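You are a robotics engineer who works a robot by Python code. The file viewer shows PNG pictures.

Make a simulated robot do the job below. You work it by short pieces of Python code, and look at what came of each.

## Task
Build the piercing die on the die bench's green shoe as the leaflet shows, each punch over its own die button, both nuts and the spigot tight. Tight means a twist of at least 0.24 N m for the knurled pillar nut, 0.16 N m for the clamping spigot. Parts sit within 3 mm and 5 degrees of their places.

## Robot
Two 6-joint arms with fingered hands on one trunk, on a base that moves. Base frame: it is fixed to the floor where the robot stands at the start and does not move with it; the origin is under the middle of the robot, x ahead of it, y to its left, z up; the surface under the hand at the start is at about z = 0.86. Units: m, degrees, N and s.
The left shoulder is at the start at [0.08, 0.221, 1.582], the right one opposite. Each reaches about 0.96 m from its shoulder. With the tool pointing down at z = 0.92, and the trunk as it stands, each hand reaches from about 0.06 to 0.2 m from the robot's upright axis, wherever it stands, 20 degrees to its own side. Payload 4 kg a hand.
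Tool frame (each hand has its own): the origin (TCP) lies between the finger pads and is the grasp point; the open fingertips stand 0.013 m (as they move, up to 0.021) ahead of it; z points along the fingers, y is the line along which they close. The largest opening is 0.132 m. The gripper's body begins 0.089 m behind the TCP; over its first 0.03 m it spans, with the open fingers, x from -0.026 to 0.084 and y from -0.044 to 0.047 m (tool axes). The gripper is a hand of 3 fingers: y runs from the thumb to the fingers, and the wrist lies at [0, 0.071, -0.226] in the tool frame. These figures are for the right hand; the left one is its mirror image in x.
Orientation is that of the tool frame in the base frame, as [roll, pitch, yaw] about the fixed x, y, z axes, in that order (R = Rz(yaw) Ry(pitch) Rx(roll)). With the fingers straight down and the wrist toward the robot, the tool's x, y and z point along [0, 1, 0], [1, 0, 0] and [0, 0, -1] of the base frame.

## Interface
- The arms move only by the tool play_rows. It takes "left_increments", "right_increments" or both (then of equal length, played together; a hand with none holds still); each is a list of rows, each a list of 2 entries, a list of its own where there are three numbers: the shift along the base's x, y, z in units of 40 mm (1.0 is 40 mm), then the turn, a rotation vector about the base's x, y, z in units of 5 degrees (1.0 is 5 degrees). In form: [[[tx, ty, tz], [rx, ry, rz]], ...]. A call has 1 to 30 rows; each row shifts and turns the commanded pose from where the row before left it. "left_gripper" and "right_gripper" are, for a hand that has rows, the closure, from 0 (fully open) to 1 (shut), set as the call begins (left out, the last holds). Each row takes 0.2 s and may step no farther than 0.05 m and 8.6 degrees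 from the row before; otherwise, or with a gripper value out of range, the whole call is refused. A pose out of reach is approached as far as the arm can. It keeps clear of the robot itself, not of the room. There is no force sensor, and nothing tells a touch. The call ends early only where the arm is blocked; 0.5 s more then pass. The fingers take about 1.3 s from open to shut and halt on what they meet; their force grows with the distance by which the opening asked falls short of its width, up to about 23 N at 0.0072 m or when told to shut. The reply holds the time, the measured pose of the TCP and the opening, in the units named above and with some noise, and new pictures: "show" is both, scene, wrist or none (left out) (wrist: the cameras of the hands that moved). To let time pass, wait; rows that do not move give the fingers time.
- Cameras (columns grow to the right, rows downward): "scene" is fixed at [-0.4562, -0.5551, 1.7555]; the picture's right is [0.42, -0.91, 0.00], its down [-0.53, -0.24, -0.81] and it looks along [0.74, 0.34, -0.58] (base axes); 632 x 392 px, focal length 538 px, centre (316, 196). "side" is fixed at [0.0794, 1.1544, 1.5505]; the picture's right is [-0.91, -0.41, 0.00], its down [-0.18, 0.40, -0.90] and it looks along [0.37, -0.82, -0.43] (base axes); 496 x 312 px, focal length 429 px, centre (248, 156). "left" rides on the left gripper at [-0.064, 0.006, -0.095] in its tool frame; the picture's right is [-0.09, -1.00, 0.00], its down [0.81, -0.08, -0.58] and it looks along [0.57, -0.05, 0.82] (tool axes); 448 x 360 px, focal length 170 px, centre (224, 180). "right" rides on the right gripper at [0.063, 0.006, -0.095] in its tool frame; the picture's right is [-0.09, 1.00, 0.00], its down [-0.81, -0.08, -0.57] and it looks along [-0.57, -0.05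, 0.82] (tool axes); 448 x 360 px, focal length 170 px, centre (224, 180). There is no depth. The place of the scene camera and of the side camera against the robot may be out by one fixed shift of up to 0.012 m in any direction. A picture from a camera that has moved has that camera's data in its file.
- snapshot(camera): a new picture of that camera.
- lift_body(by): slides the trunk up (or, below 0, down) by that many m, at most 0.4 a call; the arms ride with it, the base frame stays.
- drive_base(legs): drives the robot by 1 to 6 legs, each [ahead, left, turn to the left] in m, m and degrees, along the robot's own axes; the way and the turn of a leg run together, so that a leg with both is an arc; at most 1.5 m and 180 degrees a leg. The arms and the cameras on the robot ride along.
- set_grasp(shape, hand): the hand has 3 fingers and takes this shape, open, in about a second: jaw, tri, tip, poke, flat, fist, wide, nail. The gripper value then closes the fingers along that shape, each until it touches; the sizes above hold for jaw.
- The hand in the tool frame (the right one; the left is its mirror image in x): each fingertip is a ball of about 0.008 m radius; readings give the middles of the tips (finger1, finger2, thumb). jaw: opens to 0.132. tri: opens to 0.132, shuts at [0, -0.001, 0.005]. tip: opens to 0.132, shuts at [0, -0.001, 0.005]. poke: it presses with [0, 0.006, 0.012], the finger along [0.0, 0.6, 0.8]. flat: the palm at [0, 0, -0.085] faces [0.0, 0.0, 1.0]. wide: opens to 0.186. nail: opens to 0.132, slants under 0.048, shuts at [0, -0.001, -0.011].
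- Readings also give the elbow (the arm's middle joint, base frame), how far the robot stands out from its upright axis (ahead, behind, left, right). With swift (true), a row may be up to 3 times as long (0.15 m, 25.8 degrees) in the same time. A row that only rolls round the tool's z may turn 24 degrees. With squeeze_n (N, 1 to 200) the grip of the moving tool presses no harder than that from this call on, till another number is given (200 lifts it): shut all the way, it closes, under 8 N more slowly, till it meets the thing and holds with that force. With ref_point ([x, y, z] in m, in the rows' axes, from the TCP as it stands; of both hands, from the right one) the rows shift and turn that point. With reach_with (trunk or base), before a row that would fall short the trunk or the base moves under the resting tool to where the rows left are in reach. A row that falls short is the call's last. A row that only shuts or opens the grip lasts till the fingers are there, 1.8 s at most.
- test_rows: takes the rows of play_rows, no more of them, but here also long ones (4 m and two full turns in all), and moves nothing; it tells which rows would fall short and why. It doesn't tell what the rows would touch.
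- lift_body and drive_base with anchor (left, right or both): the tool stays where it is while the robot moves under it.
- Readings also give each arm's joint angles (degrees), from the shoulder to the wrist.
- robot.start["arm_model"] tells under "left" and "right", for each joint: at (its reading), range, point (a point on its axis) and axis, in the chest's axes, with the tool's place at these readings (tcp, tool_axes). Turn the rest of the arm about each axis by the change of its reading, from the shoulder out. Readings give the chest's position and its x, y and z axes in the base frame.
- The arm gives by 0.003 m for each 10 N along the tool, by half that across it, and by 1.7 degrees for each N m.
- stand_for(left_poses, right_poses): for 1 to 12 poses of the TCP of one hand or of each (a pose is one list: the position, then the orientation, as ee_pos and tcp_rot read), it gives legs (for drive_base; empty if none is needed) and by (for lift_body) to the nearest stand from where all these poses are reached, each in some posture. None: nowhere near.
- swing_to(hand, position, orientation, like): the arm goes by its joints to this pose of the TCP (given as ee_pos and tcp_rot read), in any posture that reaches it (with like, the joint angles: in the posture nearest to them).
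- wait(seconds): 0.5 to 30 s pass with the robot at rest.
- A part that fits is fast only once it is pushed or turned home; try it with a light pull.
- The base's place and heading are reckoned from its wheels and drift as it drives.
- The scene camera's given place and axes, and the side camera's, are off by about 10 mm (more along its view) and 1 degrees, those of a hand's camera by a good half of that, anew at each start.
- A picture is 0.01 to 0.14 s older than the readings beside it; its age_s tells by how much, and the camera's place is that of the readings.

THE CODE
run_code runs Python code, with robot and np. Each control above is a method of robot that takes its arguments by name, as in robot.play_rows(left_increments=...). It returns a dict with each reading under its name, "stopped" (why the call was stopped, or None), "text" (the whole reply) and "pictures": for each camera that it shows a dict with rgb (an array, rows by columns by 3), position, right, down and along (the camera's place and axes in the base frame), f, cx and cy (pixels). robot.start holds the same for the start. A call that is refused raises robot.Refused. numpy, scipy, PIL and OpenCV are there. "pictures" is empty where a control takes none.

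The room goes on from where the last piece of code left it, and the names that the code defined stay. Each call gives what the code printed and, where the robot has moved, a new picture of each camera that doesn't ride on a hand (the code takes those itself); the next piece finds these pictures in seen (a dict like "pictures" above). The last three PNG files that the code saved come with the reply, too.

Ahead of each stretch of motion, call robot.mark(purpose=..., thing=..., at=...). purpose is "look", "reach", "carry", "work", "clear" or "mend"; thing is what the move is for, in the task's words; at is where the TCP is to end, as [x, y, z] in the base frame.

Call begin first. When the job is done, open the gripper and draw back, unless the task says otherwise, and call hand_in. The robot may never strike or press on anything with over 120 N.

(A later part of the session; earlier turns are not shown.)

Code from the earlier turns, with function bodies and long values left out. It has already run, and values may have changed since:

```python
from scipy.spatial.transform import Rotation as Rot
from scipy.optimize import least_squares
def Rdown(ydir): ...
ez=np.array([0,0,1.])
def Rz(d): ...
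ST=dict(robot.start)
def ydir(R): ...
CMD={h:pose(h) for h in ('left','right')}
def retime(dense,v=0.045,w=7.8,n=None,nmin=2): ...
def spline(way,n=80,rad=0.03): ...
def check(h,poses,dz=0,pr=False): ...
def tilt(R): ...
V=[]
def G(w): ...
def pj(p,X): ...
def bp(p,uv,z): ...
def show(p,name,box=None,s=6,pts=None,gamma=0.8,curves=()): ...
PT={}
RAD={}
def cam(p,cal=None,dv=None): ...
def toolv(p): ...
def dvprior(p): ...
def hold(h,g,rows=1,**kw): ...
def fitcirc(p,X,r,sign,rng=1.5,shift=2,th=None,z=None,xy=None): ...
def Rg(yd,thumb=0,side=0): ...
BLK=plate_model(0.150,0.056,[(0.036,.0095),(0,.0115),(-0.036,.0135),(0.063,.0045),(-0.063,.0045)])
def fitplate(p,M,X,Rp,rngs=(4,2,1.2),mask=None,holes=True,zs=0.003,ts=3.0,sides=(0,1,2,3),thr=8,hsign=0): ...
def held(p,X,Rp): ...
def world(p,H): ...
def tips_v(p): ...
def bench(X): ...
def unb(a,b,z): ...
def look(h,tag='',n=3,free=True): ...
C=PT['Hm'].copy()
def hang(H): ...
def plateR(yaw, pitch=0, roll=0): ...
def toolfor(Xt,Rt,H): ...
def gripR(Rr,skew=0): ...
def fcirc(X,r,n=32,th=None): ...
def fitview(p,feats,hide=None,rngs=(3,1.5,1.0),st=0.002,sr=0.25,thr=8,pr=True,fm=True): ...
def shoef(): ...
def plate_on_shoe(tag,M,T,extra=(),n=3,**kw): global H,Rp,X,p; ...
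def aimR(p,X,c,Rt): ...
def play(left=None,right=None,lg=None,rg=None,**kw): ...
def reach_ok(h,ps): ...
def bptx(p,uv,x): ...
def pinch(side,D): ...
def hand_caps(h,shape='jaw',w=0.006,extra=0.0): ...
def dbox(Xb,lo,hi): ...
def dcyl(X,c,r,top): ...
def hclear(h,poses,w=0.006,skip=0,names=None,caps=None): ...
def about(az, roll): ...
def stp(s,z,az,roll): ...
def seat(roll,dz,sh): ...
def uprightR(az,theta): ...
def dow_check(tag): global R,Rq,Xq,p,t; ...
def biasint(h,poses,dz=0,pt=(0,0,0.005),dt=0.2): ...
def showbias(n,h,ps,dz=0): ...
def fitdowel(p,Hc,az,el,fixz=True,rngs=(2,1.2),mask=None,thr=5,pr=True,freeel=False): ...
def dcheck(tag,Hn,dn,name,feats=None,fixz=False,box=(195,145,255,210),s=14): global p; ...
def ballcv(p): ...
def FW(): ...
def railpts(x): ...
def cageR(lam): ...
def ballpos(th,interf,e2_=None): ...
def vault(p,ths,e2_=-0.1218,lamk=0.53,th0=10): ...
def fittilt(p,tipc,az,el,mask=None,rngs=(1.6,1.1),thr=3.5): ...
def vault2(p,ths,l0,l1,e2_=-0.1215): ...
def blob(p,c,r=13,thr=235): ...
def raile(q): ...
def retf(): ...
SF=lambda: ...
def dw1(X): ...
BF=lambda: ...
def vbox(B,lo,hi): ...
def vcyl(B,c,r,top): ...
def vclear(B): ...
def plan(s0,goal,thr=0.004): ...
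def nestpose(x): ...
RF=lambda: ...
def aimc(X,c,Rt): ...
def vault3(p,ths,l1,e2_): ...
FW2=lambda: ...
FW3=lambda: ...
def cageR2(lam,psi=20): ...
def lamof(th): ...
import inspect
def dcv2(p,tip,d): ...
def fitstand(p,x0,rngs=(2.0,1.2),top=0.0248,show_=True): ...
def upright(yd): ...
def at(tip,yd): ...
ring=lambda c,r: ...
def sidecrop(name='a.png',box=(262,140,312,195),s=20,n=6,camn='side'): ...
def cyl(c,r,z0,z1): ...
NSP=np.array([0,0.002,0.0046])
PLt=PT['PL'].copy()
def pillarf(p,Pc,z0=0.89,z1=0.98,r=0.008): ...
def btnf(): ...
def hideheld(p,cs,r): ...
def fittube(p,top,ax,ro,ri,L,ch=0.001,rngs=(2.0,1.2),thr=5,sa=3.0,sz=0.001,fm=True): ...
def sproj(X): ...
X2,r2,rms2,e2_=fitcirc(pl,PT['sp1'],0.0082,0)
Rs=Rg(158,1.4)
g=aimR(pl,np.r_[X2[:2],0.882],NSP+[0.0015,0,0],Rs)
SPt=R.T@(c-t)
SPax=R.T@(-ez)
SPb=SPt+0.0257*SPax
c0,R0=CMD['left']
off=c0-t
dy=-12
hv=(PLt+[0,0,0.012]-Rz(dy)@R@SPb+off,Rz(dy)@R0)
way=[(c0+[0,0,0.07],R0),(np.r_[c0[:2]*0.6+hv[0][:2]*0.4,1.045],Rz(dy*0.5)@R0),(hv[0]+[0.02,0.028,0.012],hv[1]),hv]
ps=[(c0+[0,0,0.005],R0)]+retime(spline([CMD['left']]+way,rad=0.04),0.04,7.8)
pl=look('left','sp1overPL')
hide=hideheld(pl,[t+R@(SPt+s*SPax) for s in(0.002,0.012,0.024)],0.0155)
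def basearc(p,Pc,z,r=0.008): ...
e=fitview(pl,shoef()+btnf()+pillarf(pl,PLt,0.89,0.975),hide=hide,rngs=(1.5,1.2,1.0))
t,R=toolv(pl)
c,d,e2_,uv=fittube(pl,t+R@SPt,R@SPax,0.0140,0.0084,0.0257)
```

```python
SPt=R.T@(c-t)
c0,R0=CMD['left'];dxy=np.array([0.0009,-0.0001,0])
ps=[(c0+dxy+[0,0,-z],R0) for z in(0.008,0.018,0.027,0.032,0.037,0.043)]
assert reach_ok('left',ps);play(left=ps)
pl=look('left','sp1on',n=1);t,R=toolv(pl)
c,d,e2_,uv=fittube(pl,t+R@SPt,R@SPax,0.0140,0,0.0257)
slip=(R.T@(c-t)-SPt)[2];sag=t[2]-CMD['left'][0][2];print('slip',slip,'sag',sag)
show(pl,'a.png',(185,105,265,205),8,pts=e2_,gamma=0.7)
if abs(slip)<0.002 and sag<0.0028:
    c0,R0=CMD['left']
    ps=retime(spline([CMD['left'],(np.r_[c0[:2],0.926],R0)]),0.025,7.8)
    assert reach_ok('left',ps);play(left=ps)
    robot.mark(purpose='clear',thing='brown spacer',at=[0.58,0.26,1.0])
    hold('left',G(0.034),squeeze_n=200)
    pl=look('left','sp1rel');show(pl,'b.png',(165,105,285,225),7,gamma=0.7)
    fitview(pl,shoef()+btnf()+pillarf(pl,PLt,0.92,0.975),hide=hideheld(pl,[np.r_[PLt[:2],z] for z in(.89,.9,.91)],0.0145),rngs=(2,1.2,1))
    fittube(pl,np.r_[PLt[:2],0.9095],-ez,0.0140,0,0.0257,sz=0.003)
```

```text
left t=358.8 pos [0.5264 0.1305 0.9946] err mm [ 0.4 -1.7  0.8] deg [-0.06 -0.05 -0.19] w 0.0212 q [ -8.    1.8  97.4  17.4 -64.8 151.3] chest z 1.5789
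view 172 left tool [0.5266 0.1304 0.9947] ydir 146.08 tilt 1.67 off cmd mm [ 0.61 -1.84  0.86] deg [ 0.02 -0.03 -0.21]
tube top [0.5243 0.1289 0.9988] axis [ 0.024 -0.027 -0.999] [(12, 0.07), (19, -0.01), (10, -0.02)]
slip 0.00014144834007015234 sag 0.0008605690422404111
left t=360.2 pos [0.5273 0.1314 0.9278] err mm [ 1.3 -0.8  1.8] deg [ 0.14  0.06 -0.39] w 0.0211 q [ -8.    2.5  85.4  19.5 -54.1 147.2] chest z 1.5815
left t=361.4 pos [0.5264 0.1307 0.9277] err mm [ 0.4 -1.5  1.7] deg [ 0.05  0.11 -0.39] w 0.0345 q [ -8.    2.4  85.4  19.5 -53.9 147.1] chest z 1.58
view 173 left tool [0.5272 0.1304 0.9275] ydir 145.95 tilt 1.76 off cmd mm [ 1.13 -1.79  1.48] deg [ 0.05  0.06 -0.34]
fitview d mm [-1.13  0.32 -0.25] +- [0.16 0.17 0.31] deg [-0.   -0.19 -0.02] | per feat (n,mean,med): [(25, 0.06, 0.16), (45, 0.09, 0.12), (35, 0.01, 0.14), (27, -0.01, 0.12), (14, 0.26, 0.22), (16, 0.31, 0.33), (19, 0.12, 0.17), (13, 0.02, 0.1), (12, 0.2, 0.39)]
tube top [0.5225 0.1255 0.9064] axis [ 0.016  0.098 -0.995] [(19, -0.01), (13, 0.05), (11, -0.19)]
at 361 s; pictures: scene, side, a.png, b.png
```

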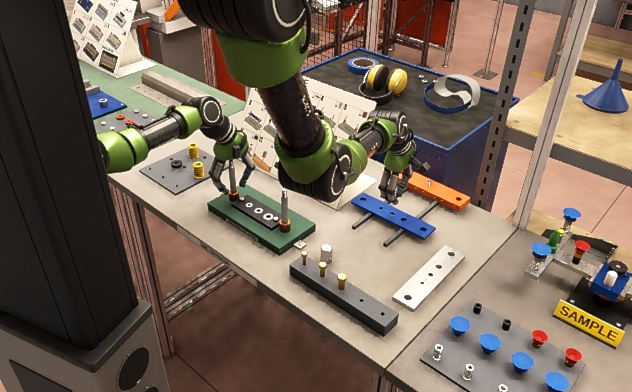

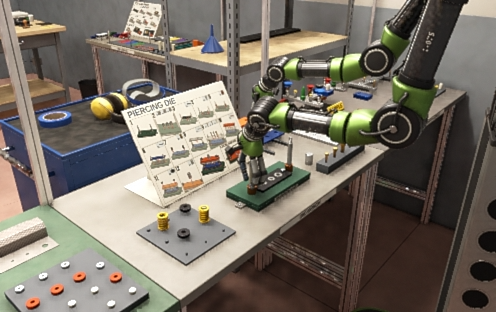

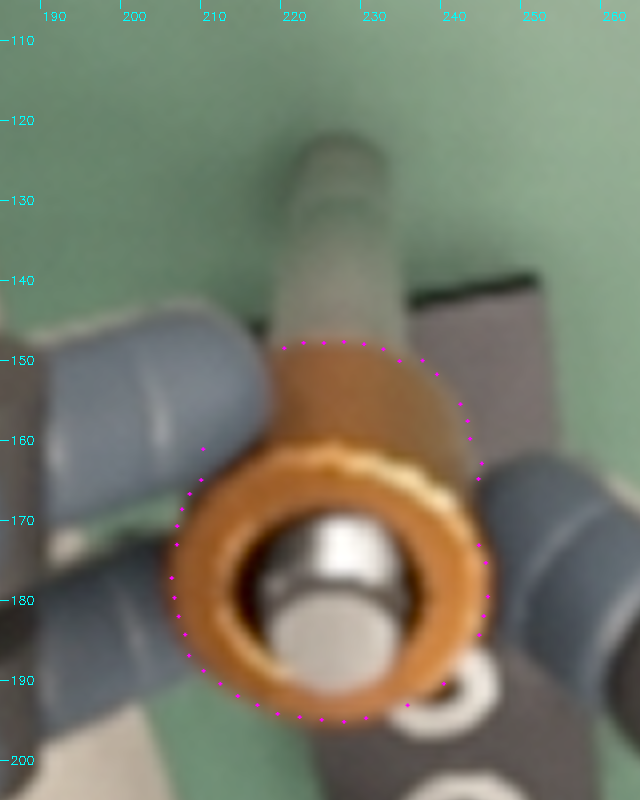

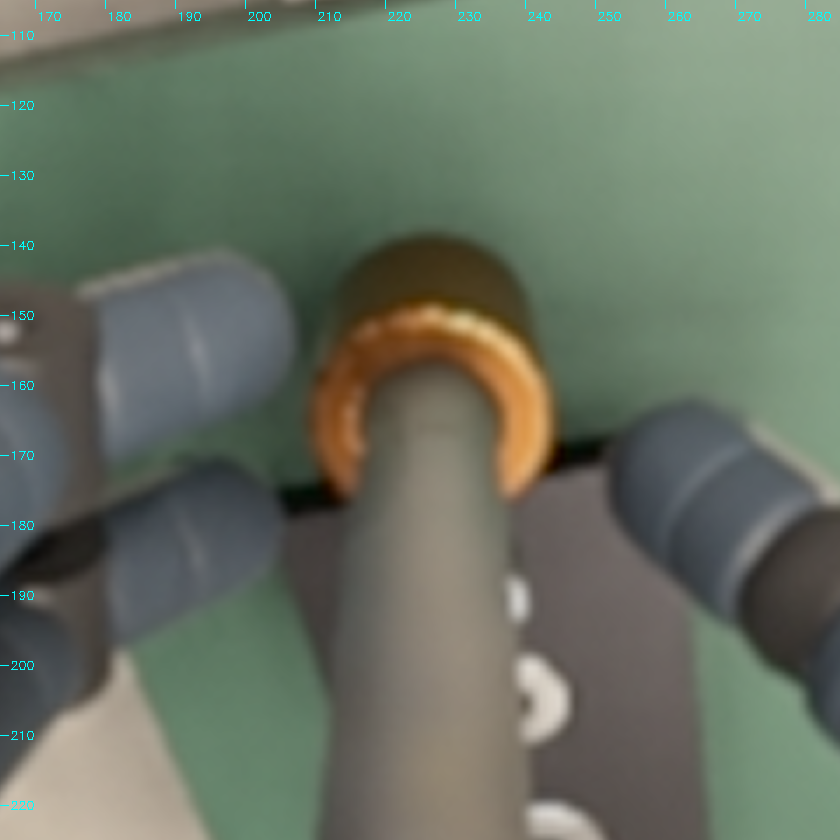

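```python
print(BLK)
for k in('blue_L','blue_s','blue_m','blue_l','blue_R','bluNL','bluNR','bluFL','bluFR'):print(k,np.round(bench(PT[k]),4),RAD.get(k),RAD.get(k+':i'))
for k in('Bs','Bm','Bl','PL','PR'):print(k,np.round(bench(PT[k]),4))
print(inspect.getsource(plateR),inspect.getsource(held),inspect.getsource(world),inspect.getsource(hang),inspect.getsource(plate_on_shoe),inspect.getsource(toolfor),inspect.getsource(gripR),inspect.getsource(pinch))
pr=look('right','blue')
for k,r in(('blue_L',.0085),('blue_s',.0042),('blue_m',.0057),('blue_l',.0073),('blue_R',.0085)):
    try:
        X,rr,rms,e=fitcirc(pr,PT[k],r,0,shift=3);print(k,np.round(bench(X),4),round(rr,4),round(rms,2))
    except Exception as ex:print(k,ex)
```

```text
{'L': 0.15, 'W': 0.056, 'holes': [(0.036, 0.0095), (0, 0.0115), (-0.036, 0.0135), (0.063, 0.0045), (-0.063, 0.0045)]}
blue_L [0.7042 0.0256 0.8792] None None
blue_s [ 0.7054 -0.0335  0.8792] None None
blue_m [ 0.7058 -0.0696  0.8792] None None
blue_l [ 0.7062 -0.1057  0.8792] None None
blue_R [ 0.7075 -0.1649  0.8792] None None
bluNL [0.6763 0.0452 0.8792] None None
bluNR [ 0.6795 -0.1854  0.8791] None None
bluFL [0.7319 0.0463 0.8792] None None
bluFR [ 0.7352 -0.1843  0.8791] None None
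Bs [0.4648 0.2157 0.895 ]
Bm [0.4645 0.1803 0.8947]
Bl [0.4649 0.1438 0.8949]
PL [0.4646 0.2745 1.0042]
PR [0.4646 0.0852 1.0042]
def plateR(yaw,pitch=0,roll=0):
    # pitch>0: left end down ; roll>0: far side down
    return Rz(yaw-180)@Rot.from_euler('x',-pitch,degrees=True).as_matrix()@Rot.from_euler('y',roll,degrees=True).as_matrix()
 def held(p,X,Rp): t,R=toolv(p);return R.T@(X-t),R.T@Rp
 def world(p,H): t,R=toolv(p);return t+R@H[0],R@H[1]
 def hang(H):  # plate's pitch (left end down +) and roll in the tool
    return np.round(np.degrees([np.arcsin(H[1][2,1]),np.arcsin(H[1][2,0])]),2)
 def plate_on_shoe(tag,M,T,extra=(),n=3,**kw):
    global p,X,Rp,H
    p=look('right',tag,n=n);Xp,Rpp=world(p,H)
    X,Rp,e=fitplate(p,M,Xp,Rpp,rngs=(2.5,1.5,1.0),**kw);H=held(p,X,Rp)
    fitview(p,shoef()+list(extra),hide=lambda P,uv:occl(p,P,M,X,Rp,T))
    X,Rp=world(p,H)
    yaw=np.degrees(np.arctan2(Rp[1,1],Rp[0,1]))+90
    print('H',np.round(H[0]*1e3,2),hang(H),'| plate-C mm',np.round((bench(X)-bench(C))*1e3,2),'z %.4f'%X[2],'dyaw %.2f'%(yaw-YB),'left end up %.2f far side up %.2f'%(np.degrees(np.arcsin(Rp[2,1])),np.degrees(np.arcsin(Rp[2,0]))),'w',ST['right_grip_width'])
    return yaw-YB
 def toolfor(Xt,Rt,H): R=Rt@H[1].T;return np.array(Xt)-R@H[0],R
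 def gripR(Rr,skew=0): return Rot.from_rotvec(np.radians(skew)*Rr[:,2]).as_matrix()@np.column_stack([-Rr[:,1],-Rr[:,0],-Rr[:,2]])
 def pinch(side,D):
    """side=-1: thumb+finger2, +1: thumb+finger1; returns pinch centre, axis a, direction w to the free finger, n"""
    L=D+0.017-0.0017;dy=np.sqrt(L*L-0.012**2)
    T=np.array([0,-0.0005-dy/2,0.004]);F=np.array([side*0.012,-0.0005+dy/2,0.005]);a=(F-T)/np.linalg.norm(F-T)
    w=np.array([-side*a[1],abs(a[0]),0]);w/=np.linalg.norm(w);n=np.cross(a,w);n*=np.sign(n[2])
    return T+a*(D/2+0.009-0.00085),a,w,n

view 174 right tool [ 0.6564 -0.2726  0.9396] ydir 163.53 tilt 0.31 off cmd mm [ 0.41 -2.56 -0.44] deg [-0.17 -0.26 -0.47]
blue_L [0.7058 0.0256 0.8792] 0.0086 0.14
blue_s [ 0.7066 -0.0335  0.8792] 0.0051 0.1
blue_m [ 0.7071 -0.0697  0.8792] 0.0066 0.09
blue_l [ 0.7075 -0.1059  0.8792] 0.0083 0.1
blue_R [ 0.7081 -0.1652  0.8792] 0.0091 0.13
at 361 s; pictures: none, as the robot has not moved
```

```python
BLU=dict(L=0.230,W=0.056,holes=[(0.095,0.0088),(0.036,0.0051),(0,0.0066),(-0.036,0.0082),(-0.095,0.0088)])
Xb,Rb,e=fitplate(pr,BLU,np.r_[unb(0.707,-0.0697,0)[:2],0.8795],plateR(164.0),ts=0.5)
show(pr,'a.png',(150,0,300,230),5,pts=e)
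Rgr=gripR(Rb);print(ydir(Rgr),tilt(Rgr))
Rgr=Rdown(np.degrees(np.arctan2(Rb[1,1],Rb[0,1]))+90)
gb=aimR(pr,np.r_[Xb[:2],0.8765],[0,-0.0003,0],Rgr)
c0,R0=CMD['left'];Rs=Rg(128,1.4)
hvL=np.r_[PT['spr2'][:2],0.93]-Rs@NSP
way=[(c0+[0.001,0.002,0.06],R0),(c0+[0.016,0.025,0.10],R0),(np.array([0.585,0.25,1.0]),Rg(132,1.4)),(hvL+[0,0,0.02],Rs),(hvL,Rs)]
psL=retime(spline([CMD['left']]+way,rad=0.03),0.04,7.8)
psR=retime(spline([CMD['right'],(gb[0]+[0,0,0.05],gb[1]),(gb[0]+[0,0,0.02],gb[1])]),0.02,7.8,n=len(psL))
print(len(psL),reach_ok('left',psL),reach_ok('right',psR+[gb]),hclear('left',psL,w=0.034,names=['PL','leaf','spr1','spr2']))
```

```text
plate [ 0.6567 -0.271   0.8795] yaw 164.02 tilt about e1,e2 (deg) [ 0.07 -0.3 ] n 311 med 0.19
164.02103143682083 0.30772526312160087
9 True True {'PL': (np.float64(9.1), 36), 'spr2': (np.float64(16.8), 18)}
at 361 s; pictures: scene, side, a.png
```

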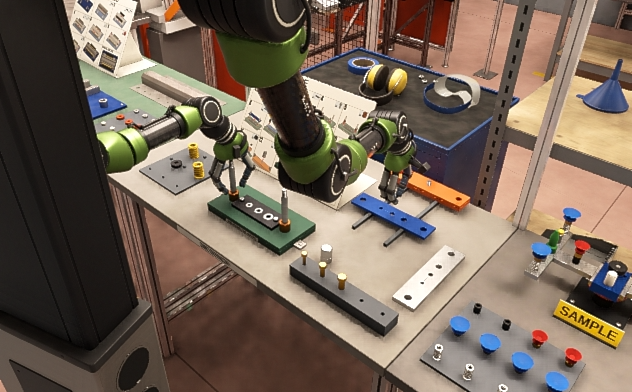

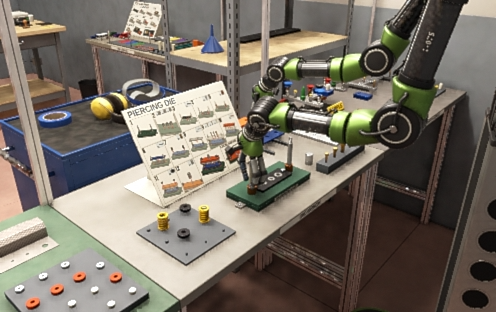

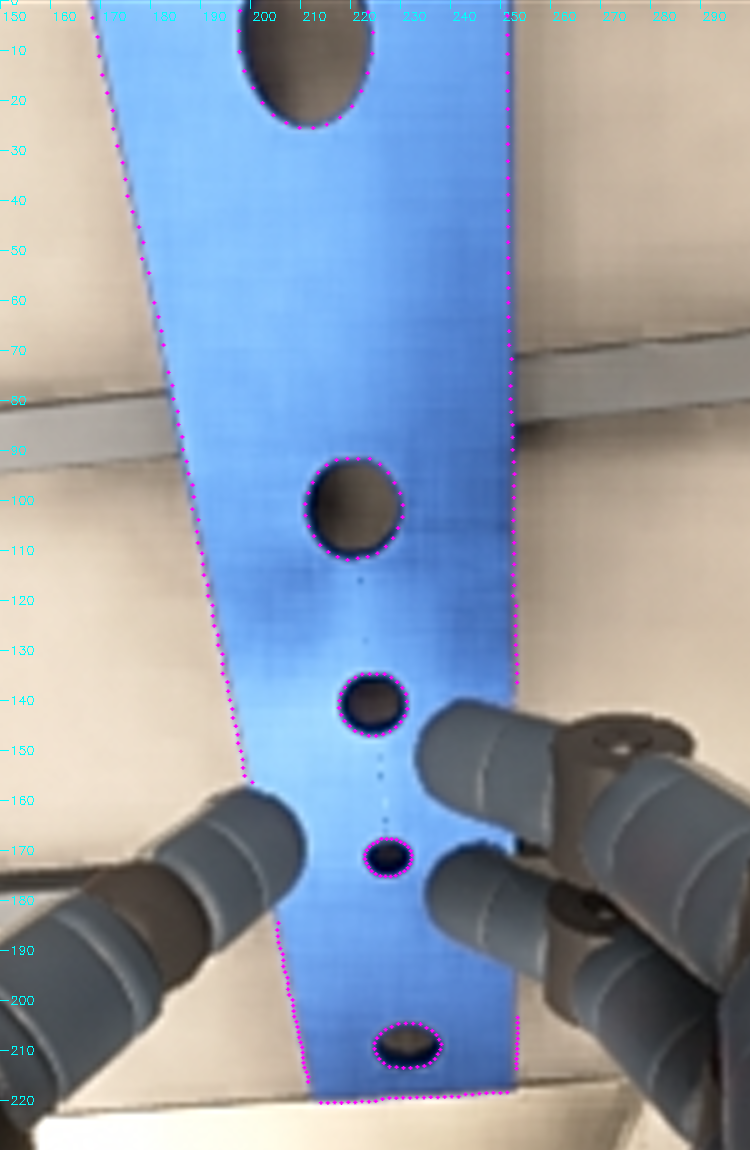

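```python
robot.mark(purpose='reach',thing='blue stripper plate',at=[float(x) for x in gb[0]])
play(left=psL,right=psR,lg=G(0.034),rg=G(0.068))
pr=look('right','blue_hov')
Xb,Rb,e=fitplate(pr,BLU,Xb,Rb,ts=0.5,zs=0.002,rngs=(3,1.5,1))
t,R=toolv(pr);print(np.round(R.T@(Xb-t)*1e3,1),[np.round(R.T@(c_-t)*1e3,1) for c_ in tips_v(pr)])
show(pr,'a.png',(130,40,330,260),5,pts=e)
```

```text
left t=363.7 pos [0.5968 0.2903 0.9349] err mm [ 0.9 -1.2  0.4] deg [-0.2  0.1 -0.1] w 0.0332 q [ 14.4  17.9  66.6  37.4 -71.2 105.3] chest z 1.5807
right t=363.7 pos [ 0.6546 -0.2702  0.8963] err mm [-1.4 -1.8 -0.6] deg [ 0.08 -0.12 -0.29] w 0.0681 q [   3.5   23.9   50.4  -13.2  -35.7 -159.5] chest z 1.5807
view 175 right tool [ 0.6554 -0.2696  0.8962] ydir 164.12 tilt 0.33 off cmd mm [-0.62 -1.24 -0.74] deg [ 0.13 -0.12 -0.37]
plate [ 0.656  -0.2704  0.8799] yaw 164.06 tilt about e1,e2 (deg) [-0.03  0.06] n 329 med 0.16
[ 0.6 -0.9 16.2] [array([12.1, 42.6,  4.7]), array([-12. ,  41.7,   6.1]), array([  0.3, -43.1,   4.4])]
at 364 s; pictures: scene, side, a.png
```

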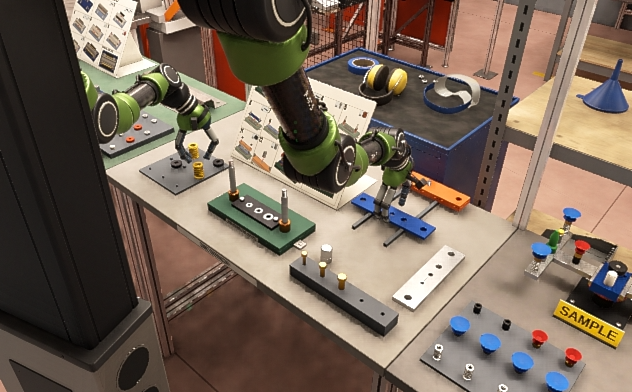

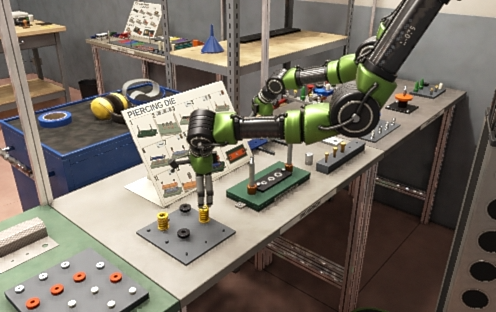

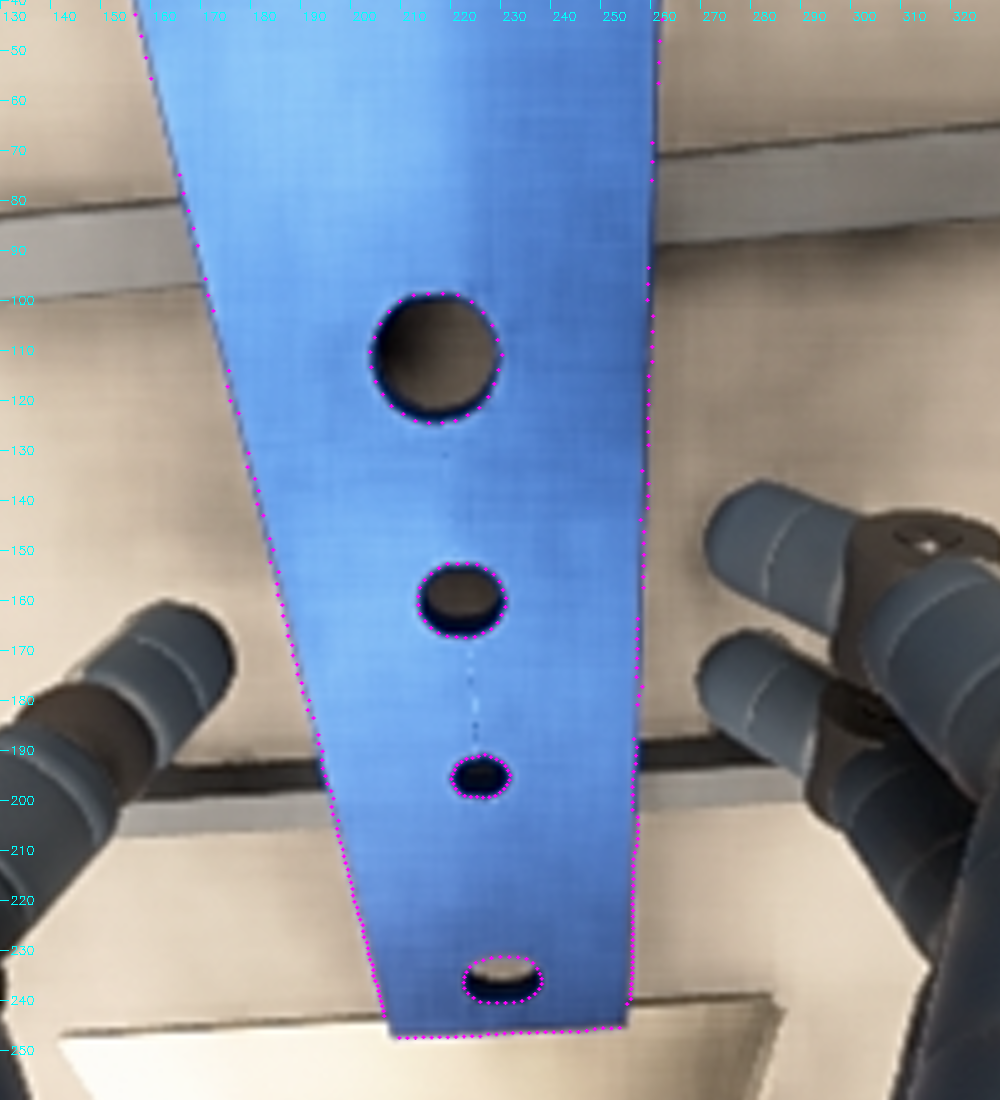

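```python
Rgr=Rdown(164.06)
gb=aimR(pr,np.r_[Xb[:2],0.8753],[0.0003,-0.0003,0],Rgr);c0=CMD['right'][0]
play(right=[(gb[0]+[0,0,0.011],gb[1]),(gb[0]+[0,0,0.003],gb[1]),gb])
robot.mark(purpose='carry',thing='blue stripper plate',at=[float(C[0]),float(C[1]),0.915])
hold('right',1.0,squeeze_n=200)
pr=look('right','blue_grip',n=2,free=False)
Xb,Rb,e=fitplate(pr,BLU,Xb,Rb,ts=1,zs=0.003,rngs=(3,1.5,1));H=held(pr,Xb,Rb);print('H',np.round(H[0]*1e3,1),hang(H))
t,R=toolv(pr);print([np.round(R.T@(c_-t)*1e3,1) for c_ in tips_v(pr)])
c0,R0=CMD['right']
play(right=[(c0+[0,0,z],R0) for z in(0.003,0.008,0.015,0.022)])
pr=look('right','blue_lift')
Xb,Rb,e=fitplate(pr,BLU,*world(pr,H),ts=3,zs=0.004,rngs=(4,2,1));H=held(pr,Xb,Rb);print('H',np.round(H[0]*1e3,1),hang(H))
t,R=toolv(pr);print([np.round(R.T@(c_-t)*1e3,1) for c_ in tips_v(pr)])
show(pr,'a.png',(120,0,330,280),4,pts=e)
```

```text
right t=364.8 pos [ 0.6548 -0.2702  0.8755] err mm [-1.6 -1.5 -0.5] deg [-0.02 -0.29 -0.23] w 0.0681 q [   3.4   25.9   43.4  -16.   -30.8 -156.5] chest z 1.5807
right t=367.3 pos [ 0.655  -0.27    0.8759] err mm [-1.4 -1.3 -0.1] deg [-0.05 -0.38 -0.23] w 0.0135 q [   3.3   25.5   44.2  -16.1  -31.  -156.5] chest z 1.5798
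view 176 right tool [ 0.6563 -0.2702  0.8762] ydir 164.10 tilt 0.26 off cmd mm [-0.17 -1.49  0.17] deg [-0.03 -0.33 -0.33]
plate [ 0.6565 -0.2717  0.8822] yaw 164.02 tilt about e1,e2 (deg) [-0.89  0.25] n 23 med 0.22
H [ 1.3 -0.7 -6. ] [0.79 0.51]
[array([11.9,  6.3,  0.9]), array([-12.3,   7.3,   2.6]), array([  0.5, -11.5,   1.9])]
right t=369.4 pos [ 0.656  -0.2695  0.8982] err mm [-0.4 -0.8  0.2] deg [-0.05 -0.38 -0.23] w 0.0135 q [   3.3   23.4   51.6  -14.   -36.1 -159. ] chest z 1.5798
view 177 right tool [ 0.6566 -0.2698  0.8984] ydir 164.09 tilt 0.26 off cmd mm [ 0.13 -1.09  0.32] deg [-0.04 -0.32 -0.34]
plate [ 0.6584 -0.2693  0.9013] yaw 165.06 tilt about e1,e2 (deg) [1.47 1.7 ] n 22 med 0.19
H [-1.  -1.6 -2.9] [-1.64  1.89]
[array([12.4,  7.2,  1. ]), array([-11.9,   6. ,   0.5]), array([  0.5, -11.5,   1.9])]
at 369 s; pictures: scene, side, a.png
```

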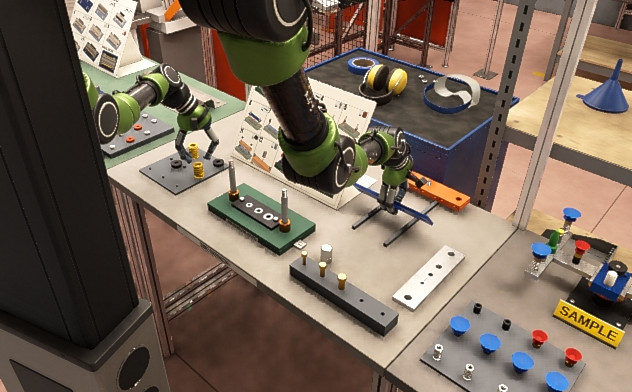

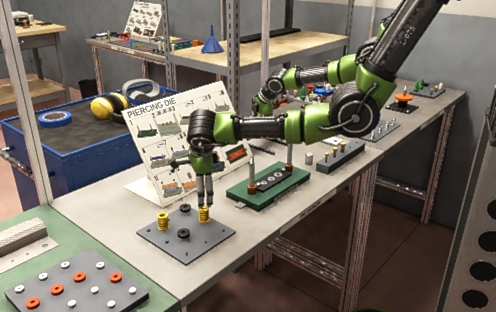

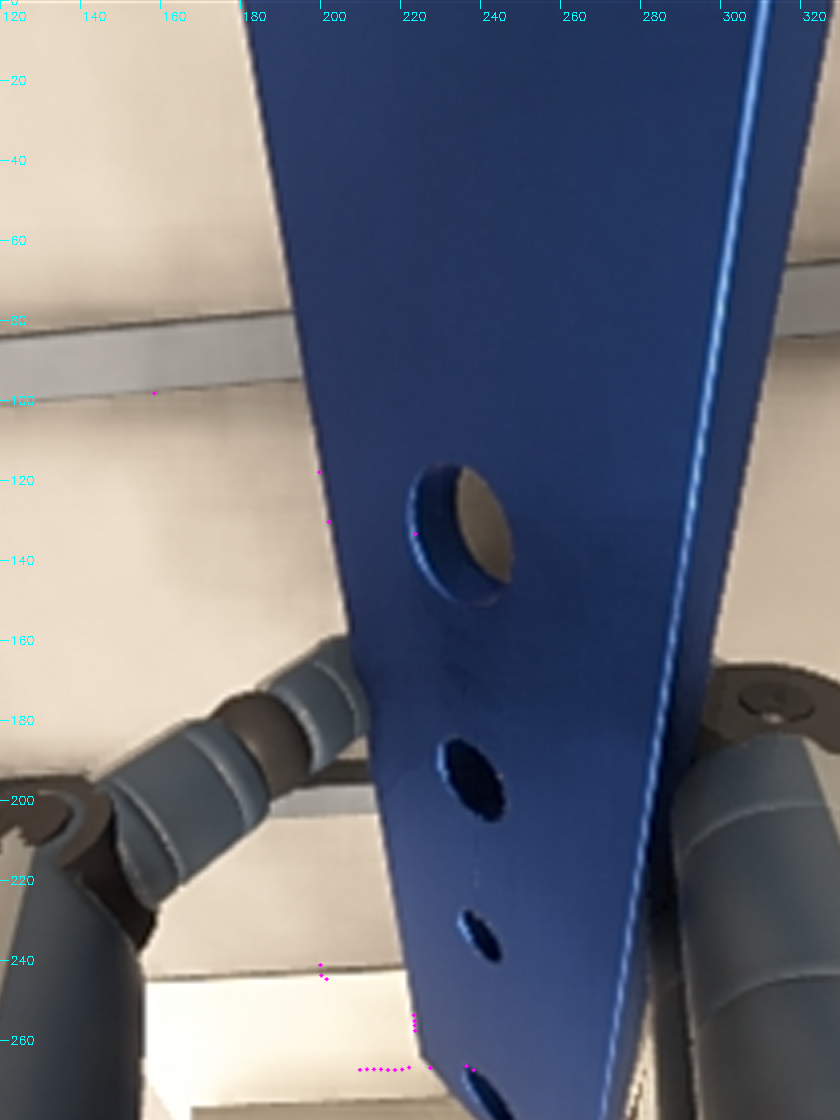

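```python
show(V[176],'b.png')
robot.mark(purpose='mend',thing='blue stripper plate',at=[float(x) for x in gb[0]])
c0,R0=CMD['right']
play(right=[(gb[0]+[0,0,z],gb[1]) for z in(0.014,0.006,0.001)])
hold('right',G(0.035))
pr=look('right','blue_open1',n=1,free=False);show(pr,'a.png')
```

```text
right t=370.5 pos [ 0.656  -0.2698  0.8777] err mm [-0.4 -1.1  0.7] deg [-0.05 -0.38 -0.23] w 0.0142 q [   3.3   25.5   44.4  -15.9  -31.2 -156.7] chest z 1.5798
right t=372.1 pos [ 0.6571 -0.2703  0.8761] err mm [ 0.7 -1.6 -0.9] deg [-0.05 -0.38 -0.33] w 0.0415 q [   3.3   25.7   43.6  -16.2  -30.6 -156.4] chest z 1.5797
view 178 right tool [ 0.6565 -0.2701  0.8761] ydir 164.05 tilt 0.30 off cmd mm [ 0.03 -1.36 -0.98] deg [-0.03 -0.38 -0.38]
at 372 s; pictures: scene, side, b.png, a.png
```

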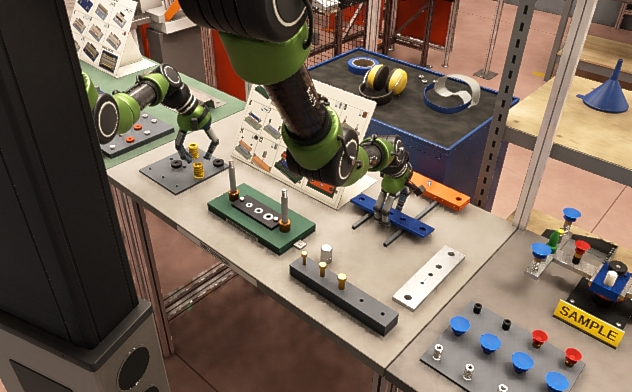

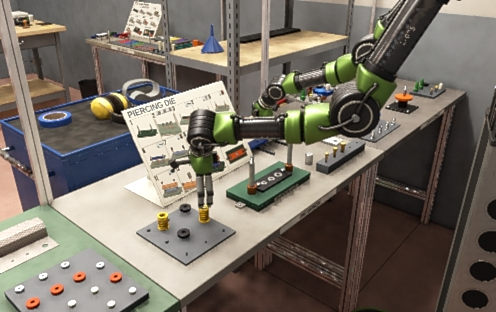

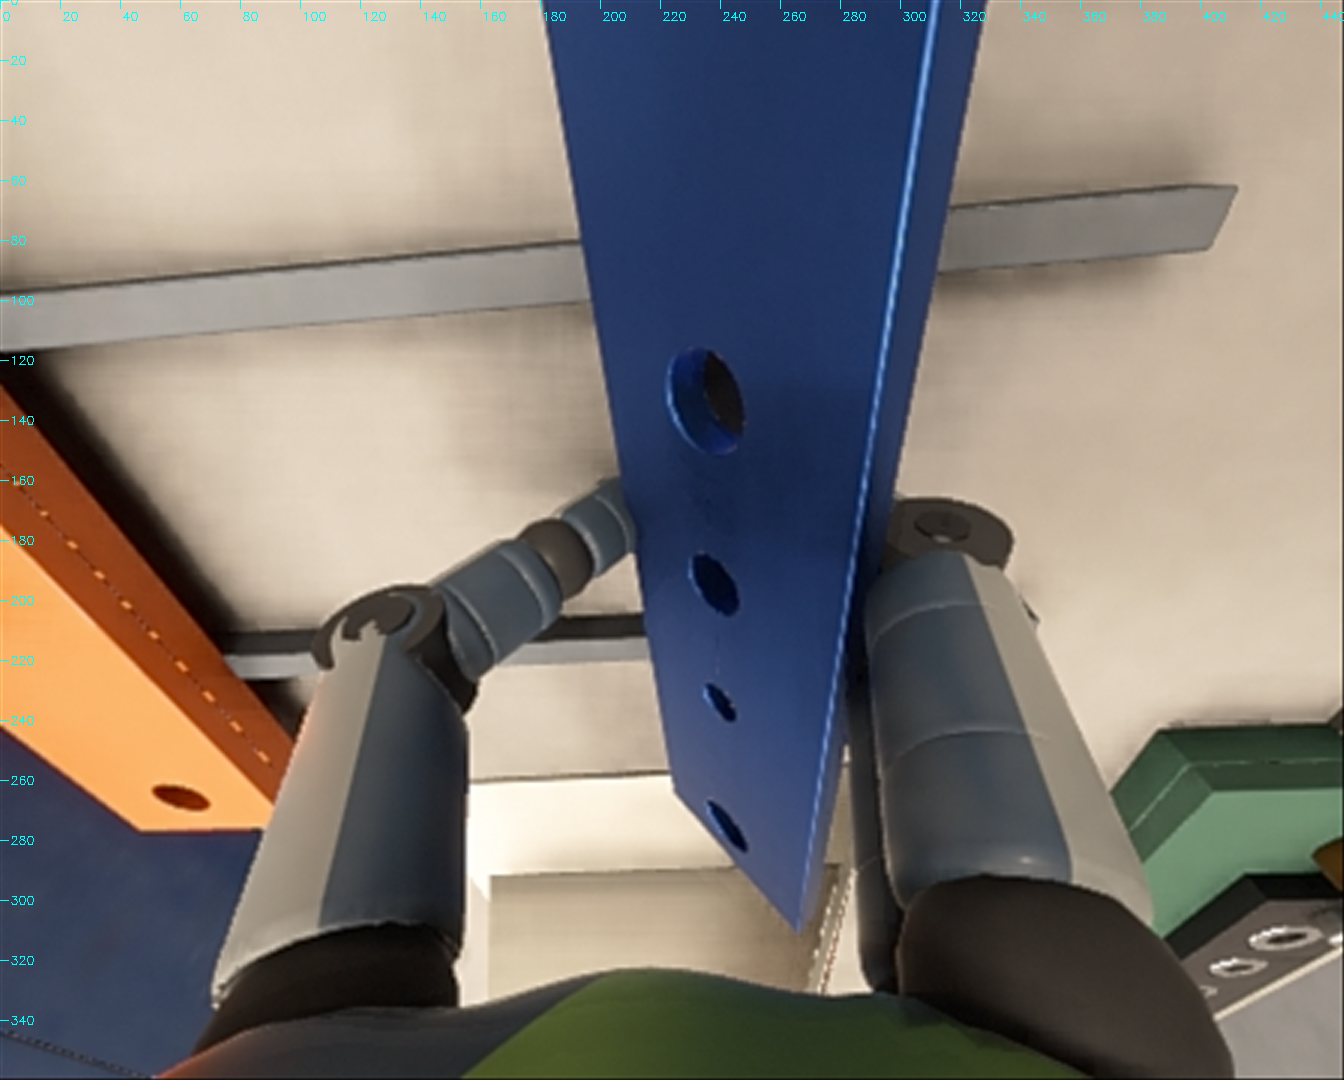

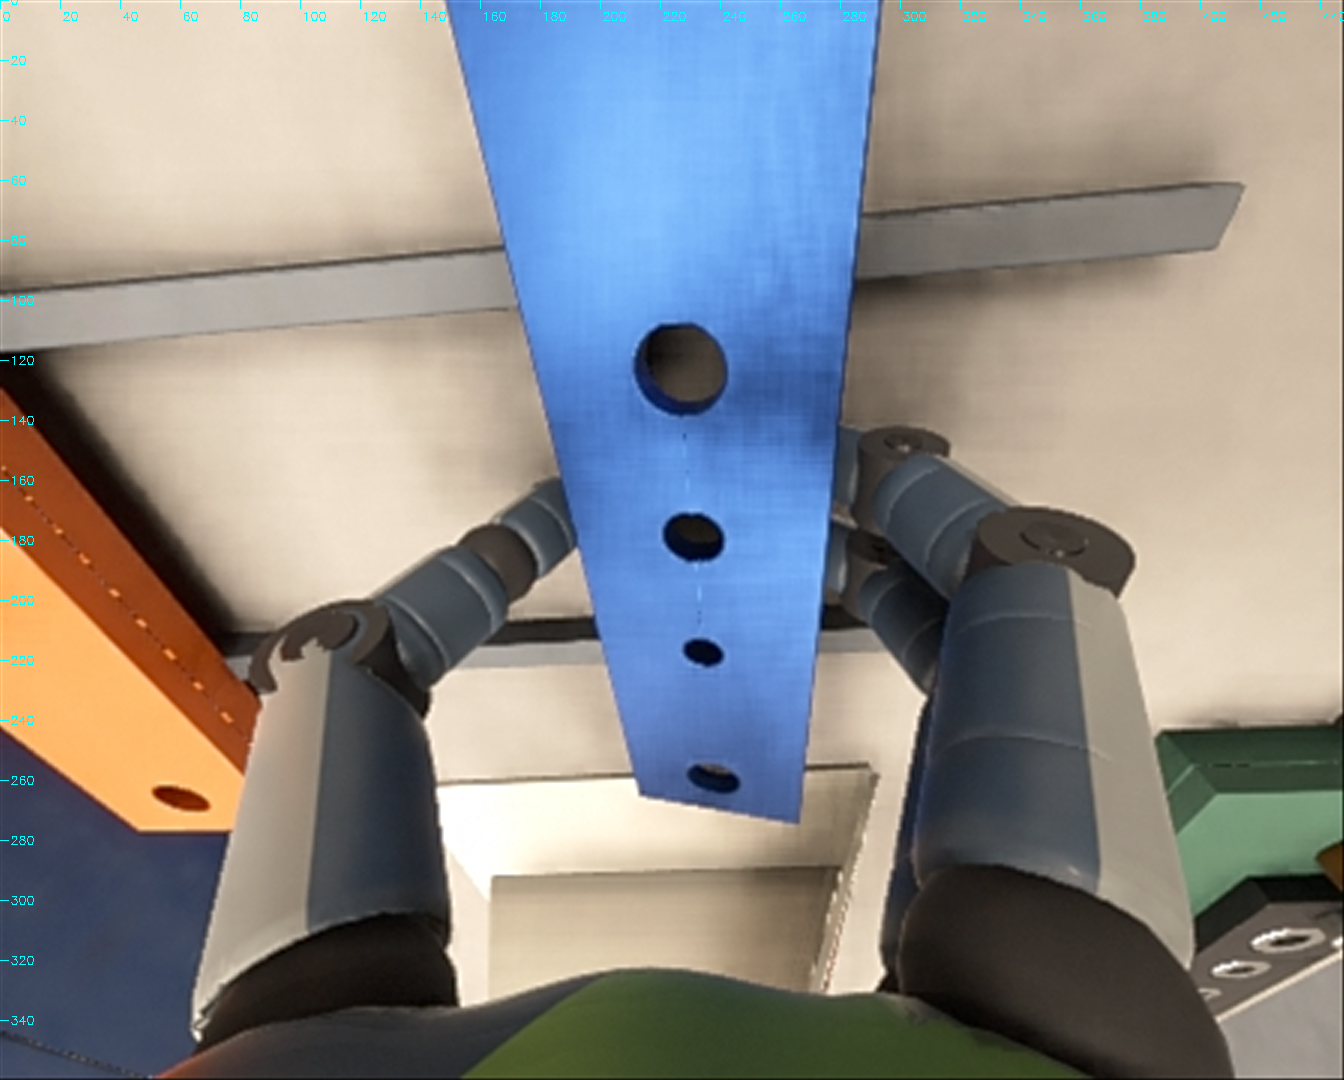

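```python
hold('right',G(0.070))
pr=look('right','blue_open2',n=2,free=False);show(pr,'a.png')
t,R=toolv(pr)
Xm=bp(pr,(228,176),0.8799)
Xb,Rb,e=fitplate(pr,BLU,t*[1,1,0]+[0,0,0.8799]+R@[0,0.002,0],plateR(164),ts=0.5,zs=0.001,rngs=(7,4,2,1));H=held(pr,Xb,Rb);print('H',np.round(H[0]*1e3,1),hang(H))
print([np.round(R.T@(c_-t)*1e3,1) for c_ in tips_v(pr)])
show(pr,'a.png',(120,0,330,280),4,pts=e)
```

```text
right t=373.6 pos [ 0.6547 -0.271   0.8764] err mm [-1.7 -2.3 -0.6] deg [ 0.   -0.19 -0.33] w 0.0704 q [   3.3   25.8   43.8  -15.9  -31.  -156.6] chest z 1.5793
view 179 right tool [ 0.6557 -0.2698  0.8769] ydir 164.04 tilt 0.14 off cmd mm [-0.68 -1.02 -0.14] deg [-0.01 -0.16 -0.38]
plate [ 0.6533 -0.2695  0.8795] yaw 163.89 tilt about e1,e2 (deg) [-0.04  0.41] n 315 med 0.19
H [ 0.4  2.4 -2.6] [-0.09  0.48]
[array([12.2, 44.3,  5.3]), array([-12. ,  44.6,   4.9]), array([ -0. , -44.3,   4.2])]
at 374 s; pictures: scene, side, a.png
```

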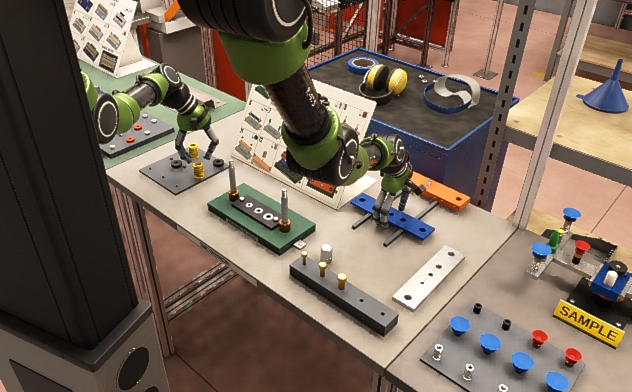

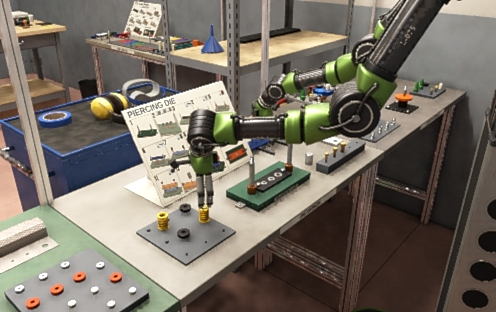

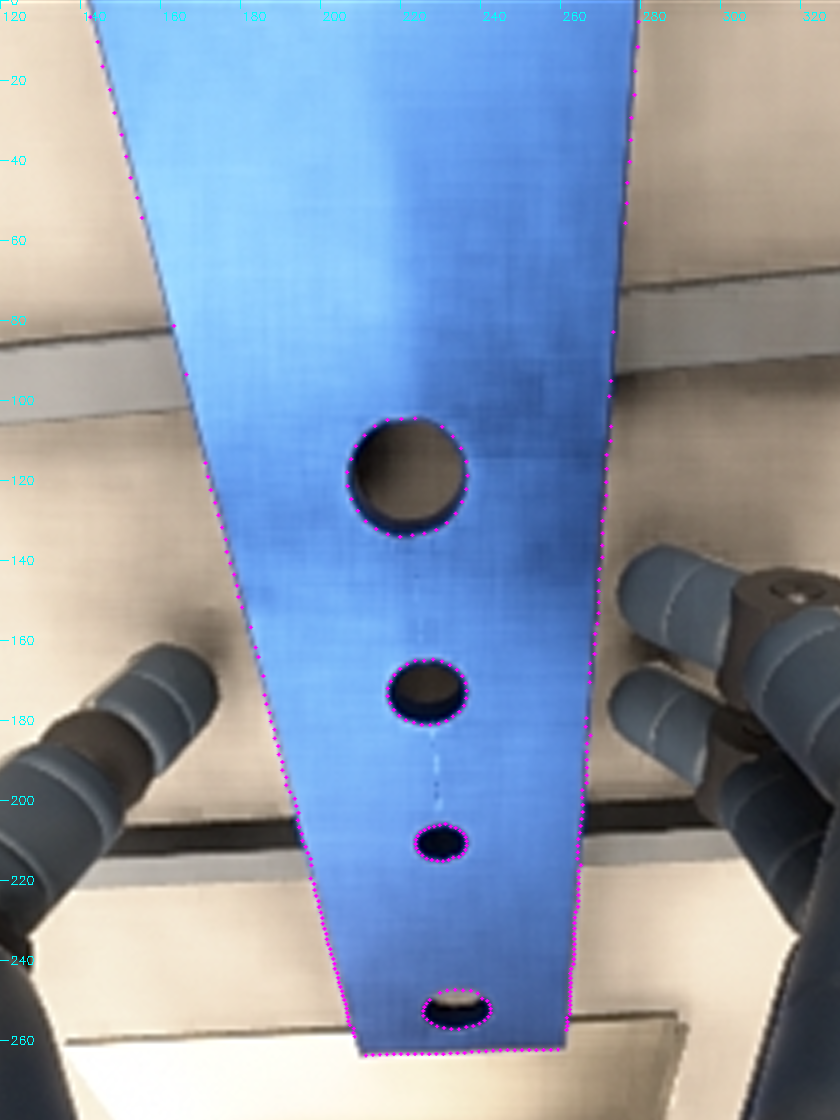

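```python
q=V[177];t,R=toolv(q)
# initial pose from hole centres
hp={0.095:(242,276),0.036:(240,234),0:(238,194.5),-0.036:(235,133.5)}
cn={(0.028,0.115):(225,264),(-0.028,0.115):(266,310)}
def W(x,P):return t+x[:3]+np.array(P)@(Rot.from_rotvec(x[3:]).as_matrix()@plateR(164,0,45)).T
Pm=[[0,y,0] for y in hp]+[[a,b,0] for a,b in cn];U=np.array(list(hp.values())+list(cn.values()))
s=least_squares(lambda x:(pj(q,W(x,Pm))-U).ravel(),np.r_[0,0,0.025,0,0,0]);print(s.x,np.round(s.fun,1))
Xq,Rq,e=fitplate(q,BLU,t+s.x[:3],Rot.from_rotvec(s.x[3:]).as_matrix()@plateR(164,0,45),ts=5,zs=0.005,rngs=(3,2,1),sides=(0,1,2,3),thr=4)
cv=[pj(q,Xq+np.array([[-0.028,y,-h] for y in(-0.07,0.0,0.1)])@Rq.T) for h in(0,0.006,0.008,0.010)]
show(q,'a.png',(260,0,350,150),8,pts=e,curves=cv,gamma=0.6)
```

```text
[-0.0088  0.0018  0.026   0.0051  0.0678 -0.0014] [ 0.3 -1.2  0.2 -0.2  0.1  0.  -0.1  0.2 -1.  -0.1  0.4  1. ]
plate [ 0.6479 -0.2675  0.924 ] yaw 164.16 tilt about e1,e2 (deg) [-1.08 43.79] n 261 med 0.13
at 374 s; pictures: a.png
```

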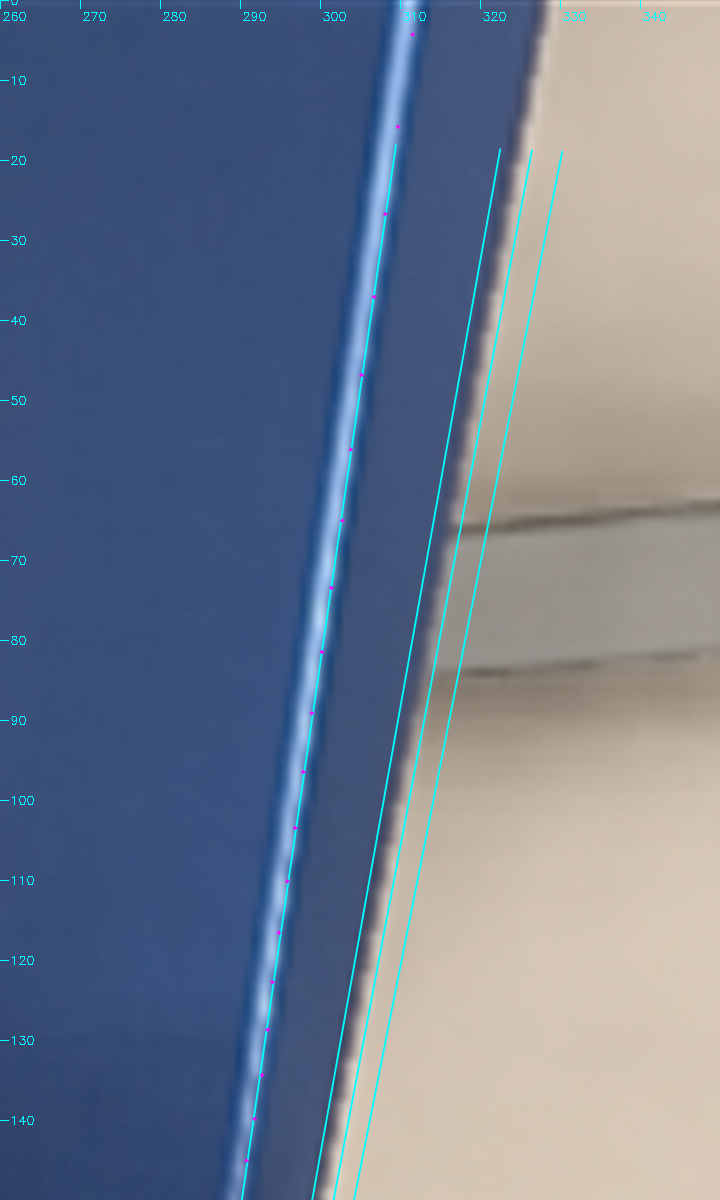

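```python
Rgr=Rg(163.9,0.8)
gb=aimR(pr,np.r_[Xb[:2],0.8751],[0.0003,-0.0002,0.0045],Rgr);print(gb[0]-CMD['right'][0])
play(right=[gb,gb])
pr=look('right','blue_pre',n=2)
Xb,Rb,e=fitplate(pr,BLU,Xb,Rb,ts=0.5,zs=0.002,rngs=(3,1.5,1));H=held(pr,Xb,Rb);print('H',np.round(H[0]*1e3,1),hang(H))
```

```text
[-0.0025  0.0006  0.0027]
right t=374.2 pos [ 0.6525 -0.2689  0.8805] err mm [-1.4 -0.7  0.8] deg [-0.17 -0.32 -0.18] w 0.07 q [   3.3   25.4   45.1  -14.9  -32.6 -157.6] chest z 1.5793
view 180 right tool [ 0.6533 -0.2687  0.8801] ydir 164.07 tilt 0.67 off cmd mm [-0.61 -0.49  0.38] deg [-0.15 -0.26 -0.22]
plate [ 0.6532 -0.2693  0.8799] yaw 163.92 tilt about e1,e2 (deg) [-0.01  0.34] n 324 med 0.17
H [ 0.6 -0.1  0.2] [-0.09 -0.32]
at 374 s; pictures: scene, side
```

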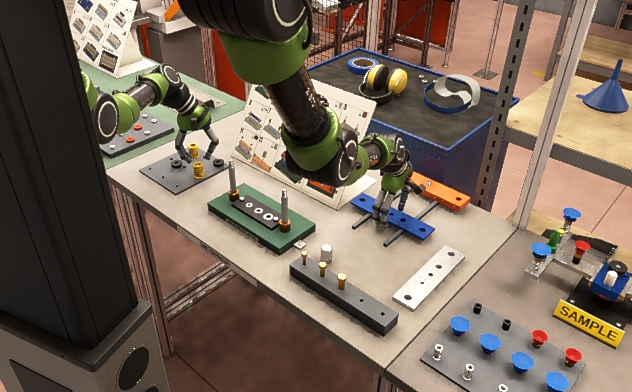

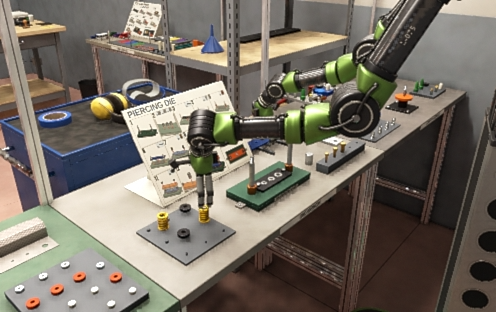

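```python
robot.mark(purpose='carry',thing='blue stripper plate',at=[float(C[0]),float(C[1]),0.917])
hold('right',1.0,squeeze_n=15)
pr=look('right','blue_grip2',n=2,free=False)
Xb,Rb,e=fitplate(pr,BLU,Xb,Rb,ts=2,zs=0.003,rngs=(3,1.5,1));H=held(pr,Xb,Rb);print('H',np.round(H[0]*1e3,1),hang(H),len(e))
t,R=toolv(pr);print([np.round(R.T@(c_-t)*1e3,1) for c_ in tips_v(pr)])
if ST['right_grip_width']>0.05 and len(e)>200:
    c0,R0=CMD['right']
    play(right=[(c0+[0,0,z],R0) for z in(0.003,0.008,0.015,0.022)])
    pr=look('right','blue_lift2')
    Xb,Rb,e=fitplate(pr,BLU,*world(pr,H),ts=3,zs=0.004,rngs=(4,2,1));H=held(pr,Xb,Rb);print('H',np.round(H[0]*1e3,1),hang(H))
    t,R=toolv(pr);print([np.round(R.T@(c_-t)*1e3,1) for c_ in tips_v(pr)])
show(pr,'a.png',(120,0,330,280),4,pts=e)
```

```text
right t=375.6 pos [ 0.6528 -0.269   0.8803] err mm [-1.1 -0.8  0.6] deg [-0.14 -0.22 -0.19] w 0.0513 q [   3.3   25.5   45.1  -14.9  -32.6 -157.6] chest z 1.5793
view 181 right tool [ 0.6535 -0.2687  0.8799] ydir 164.06 tilt 0.76 off cmd mm [-0.39 -0.56  0.17] deg [-0.13 -0.18 -0.22]
plate [ 0.6533 -0.2691  0.8798] yaw 163.93 tilt about e1,e2 (deg) [0.   0.46] n 291 med 0.23
H [0.5 0.1 0.1] [-0.11 -0.29] 291
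[array([10.9, 34. ,  4.6]), array([-11.9,  34. ,   5.3]), array([  0.1, -32.8,   4.9])]
right t=376.9 pos [ 0.6529 -0.2705  0.902 ] err mm [-1.  -2.3  0.3] deg [-0.14 -0.22 -0.19] w 0.0507 q [   3.4   23.    53.1  -13.   -38.  -160. ] chest z 1.58
view 182 right tool [ 0.6536 -0.27    0.9024] ydir 164.06 tilt 0.68 off cmd mm [-0.34 -1.81  0.62] deg [-0.17 -0.25 -0.22]
plate [ 0.6533 -0.2704  0.9012] yaw 163.94 tilt about e1,e2 (deg) [-0.33 -0.32] n 303 med 0.14
H [0.5 0.1 1.2] [ 0.21 -0.98]
[array([12.1, 34.3,  6.3]), array([-12. ,  33.7,   6. ]), array([  0.1, -32.8,   4.9])]
at 377 s; pictures: scene, side, a.png
```

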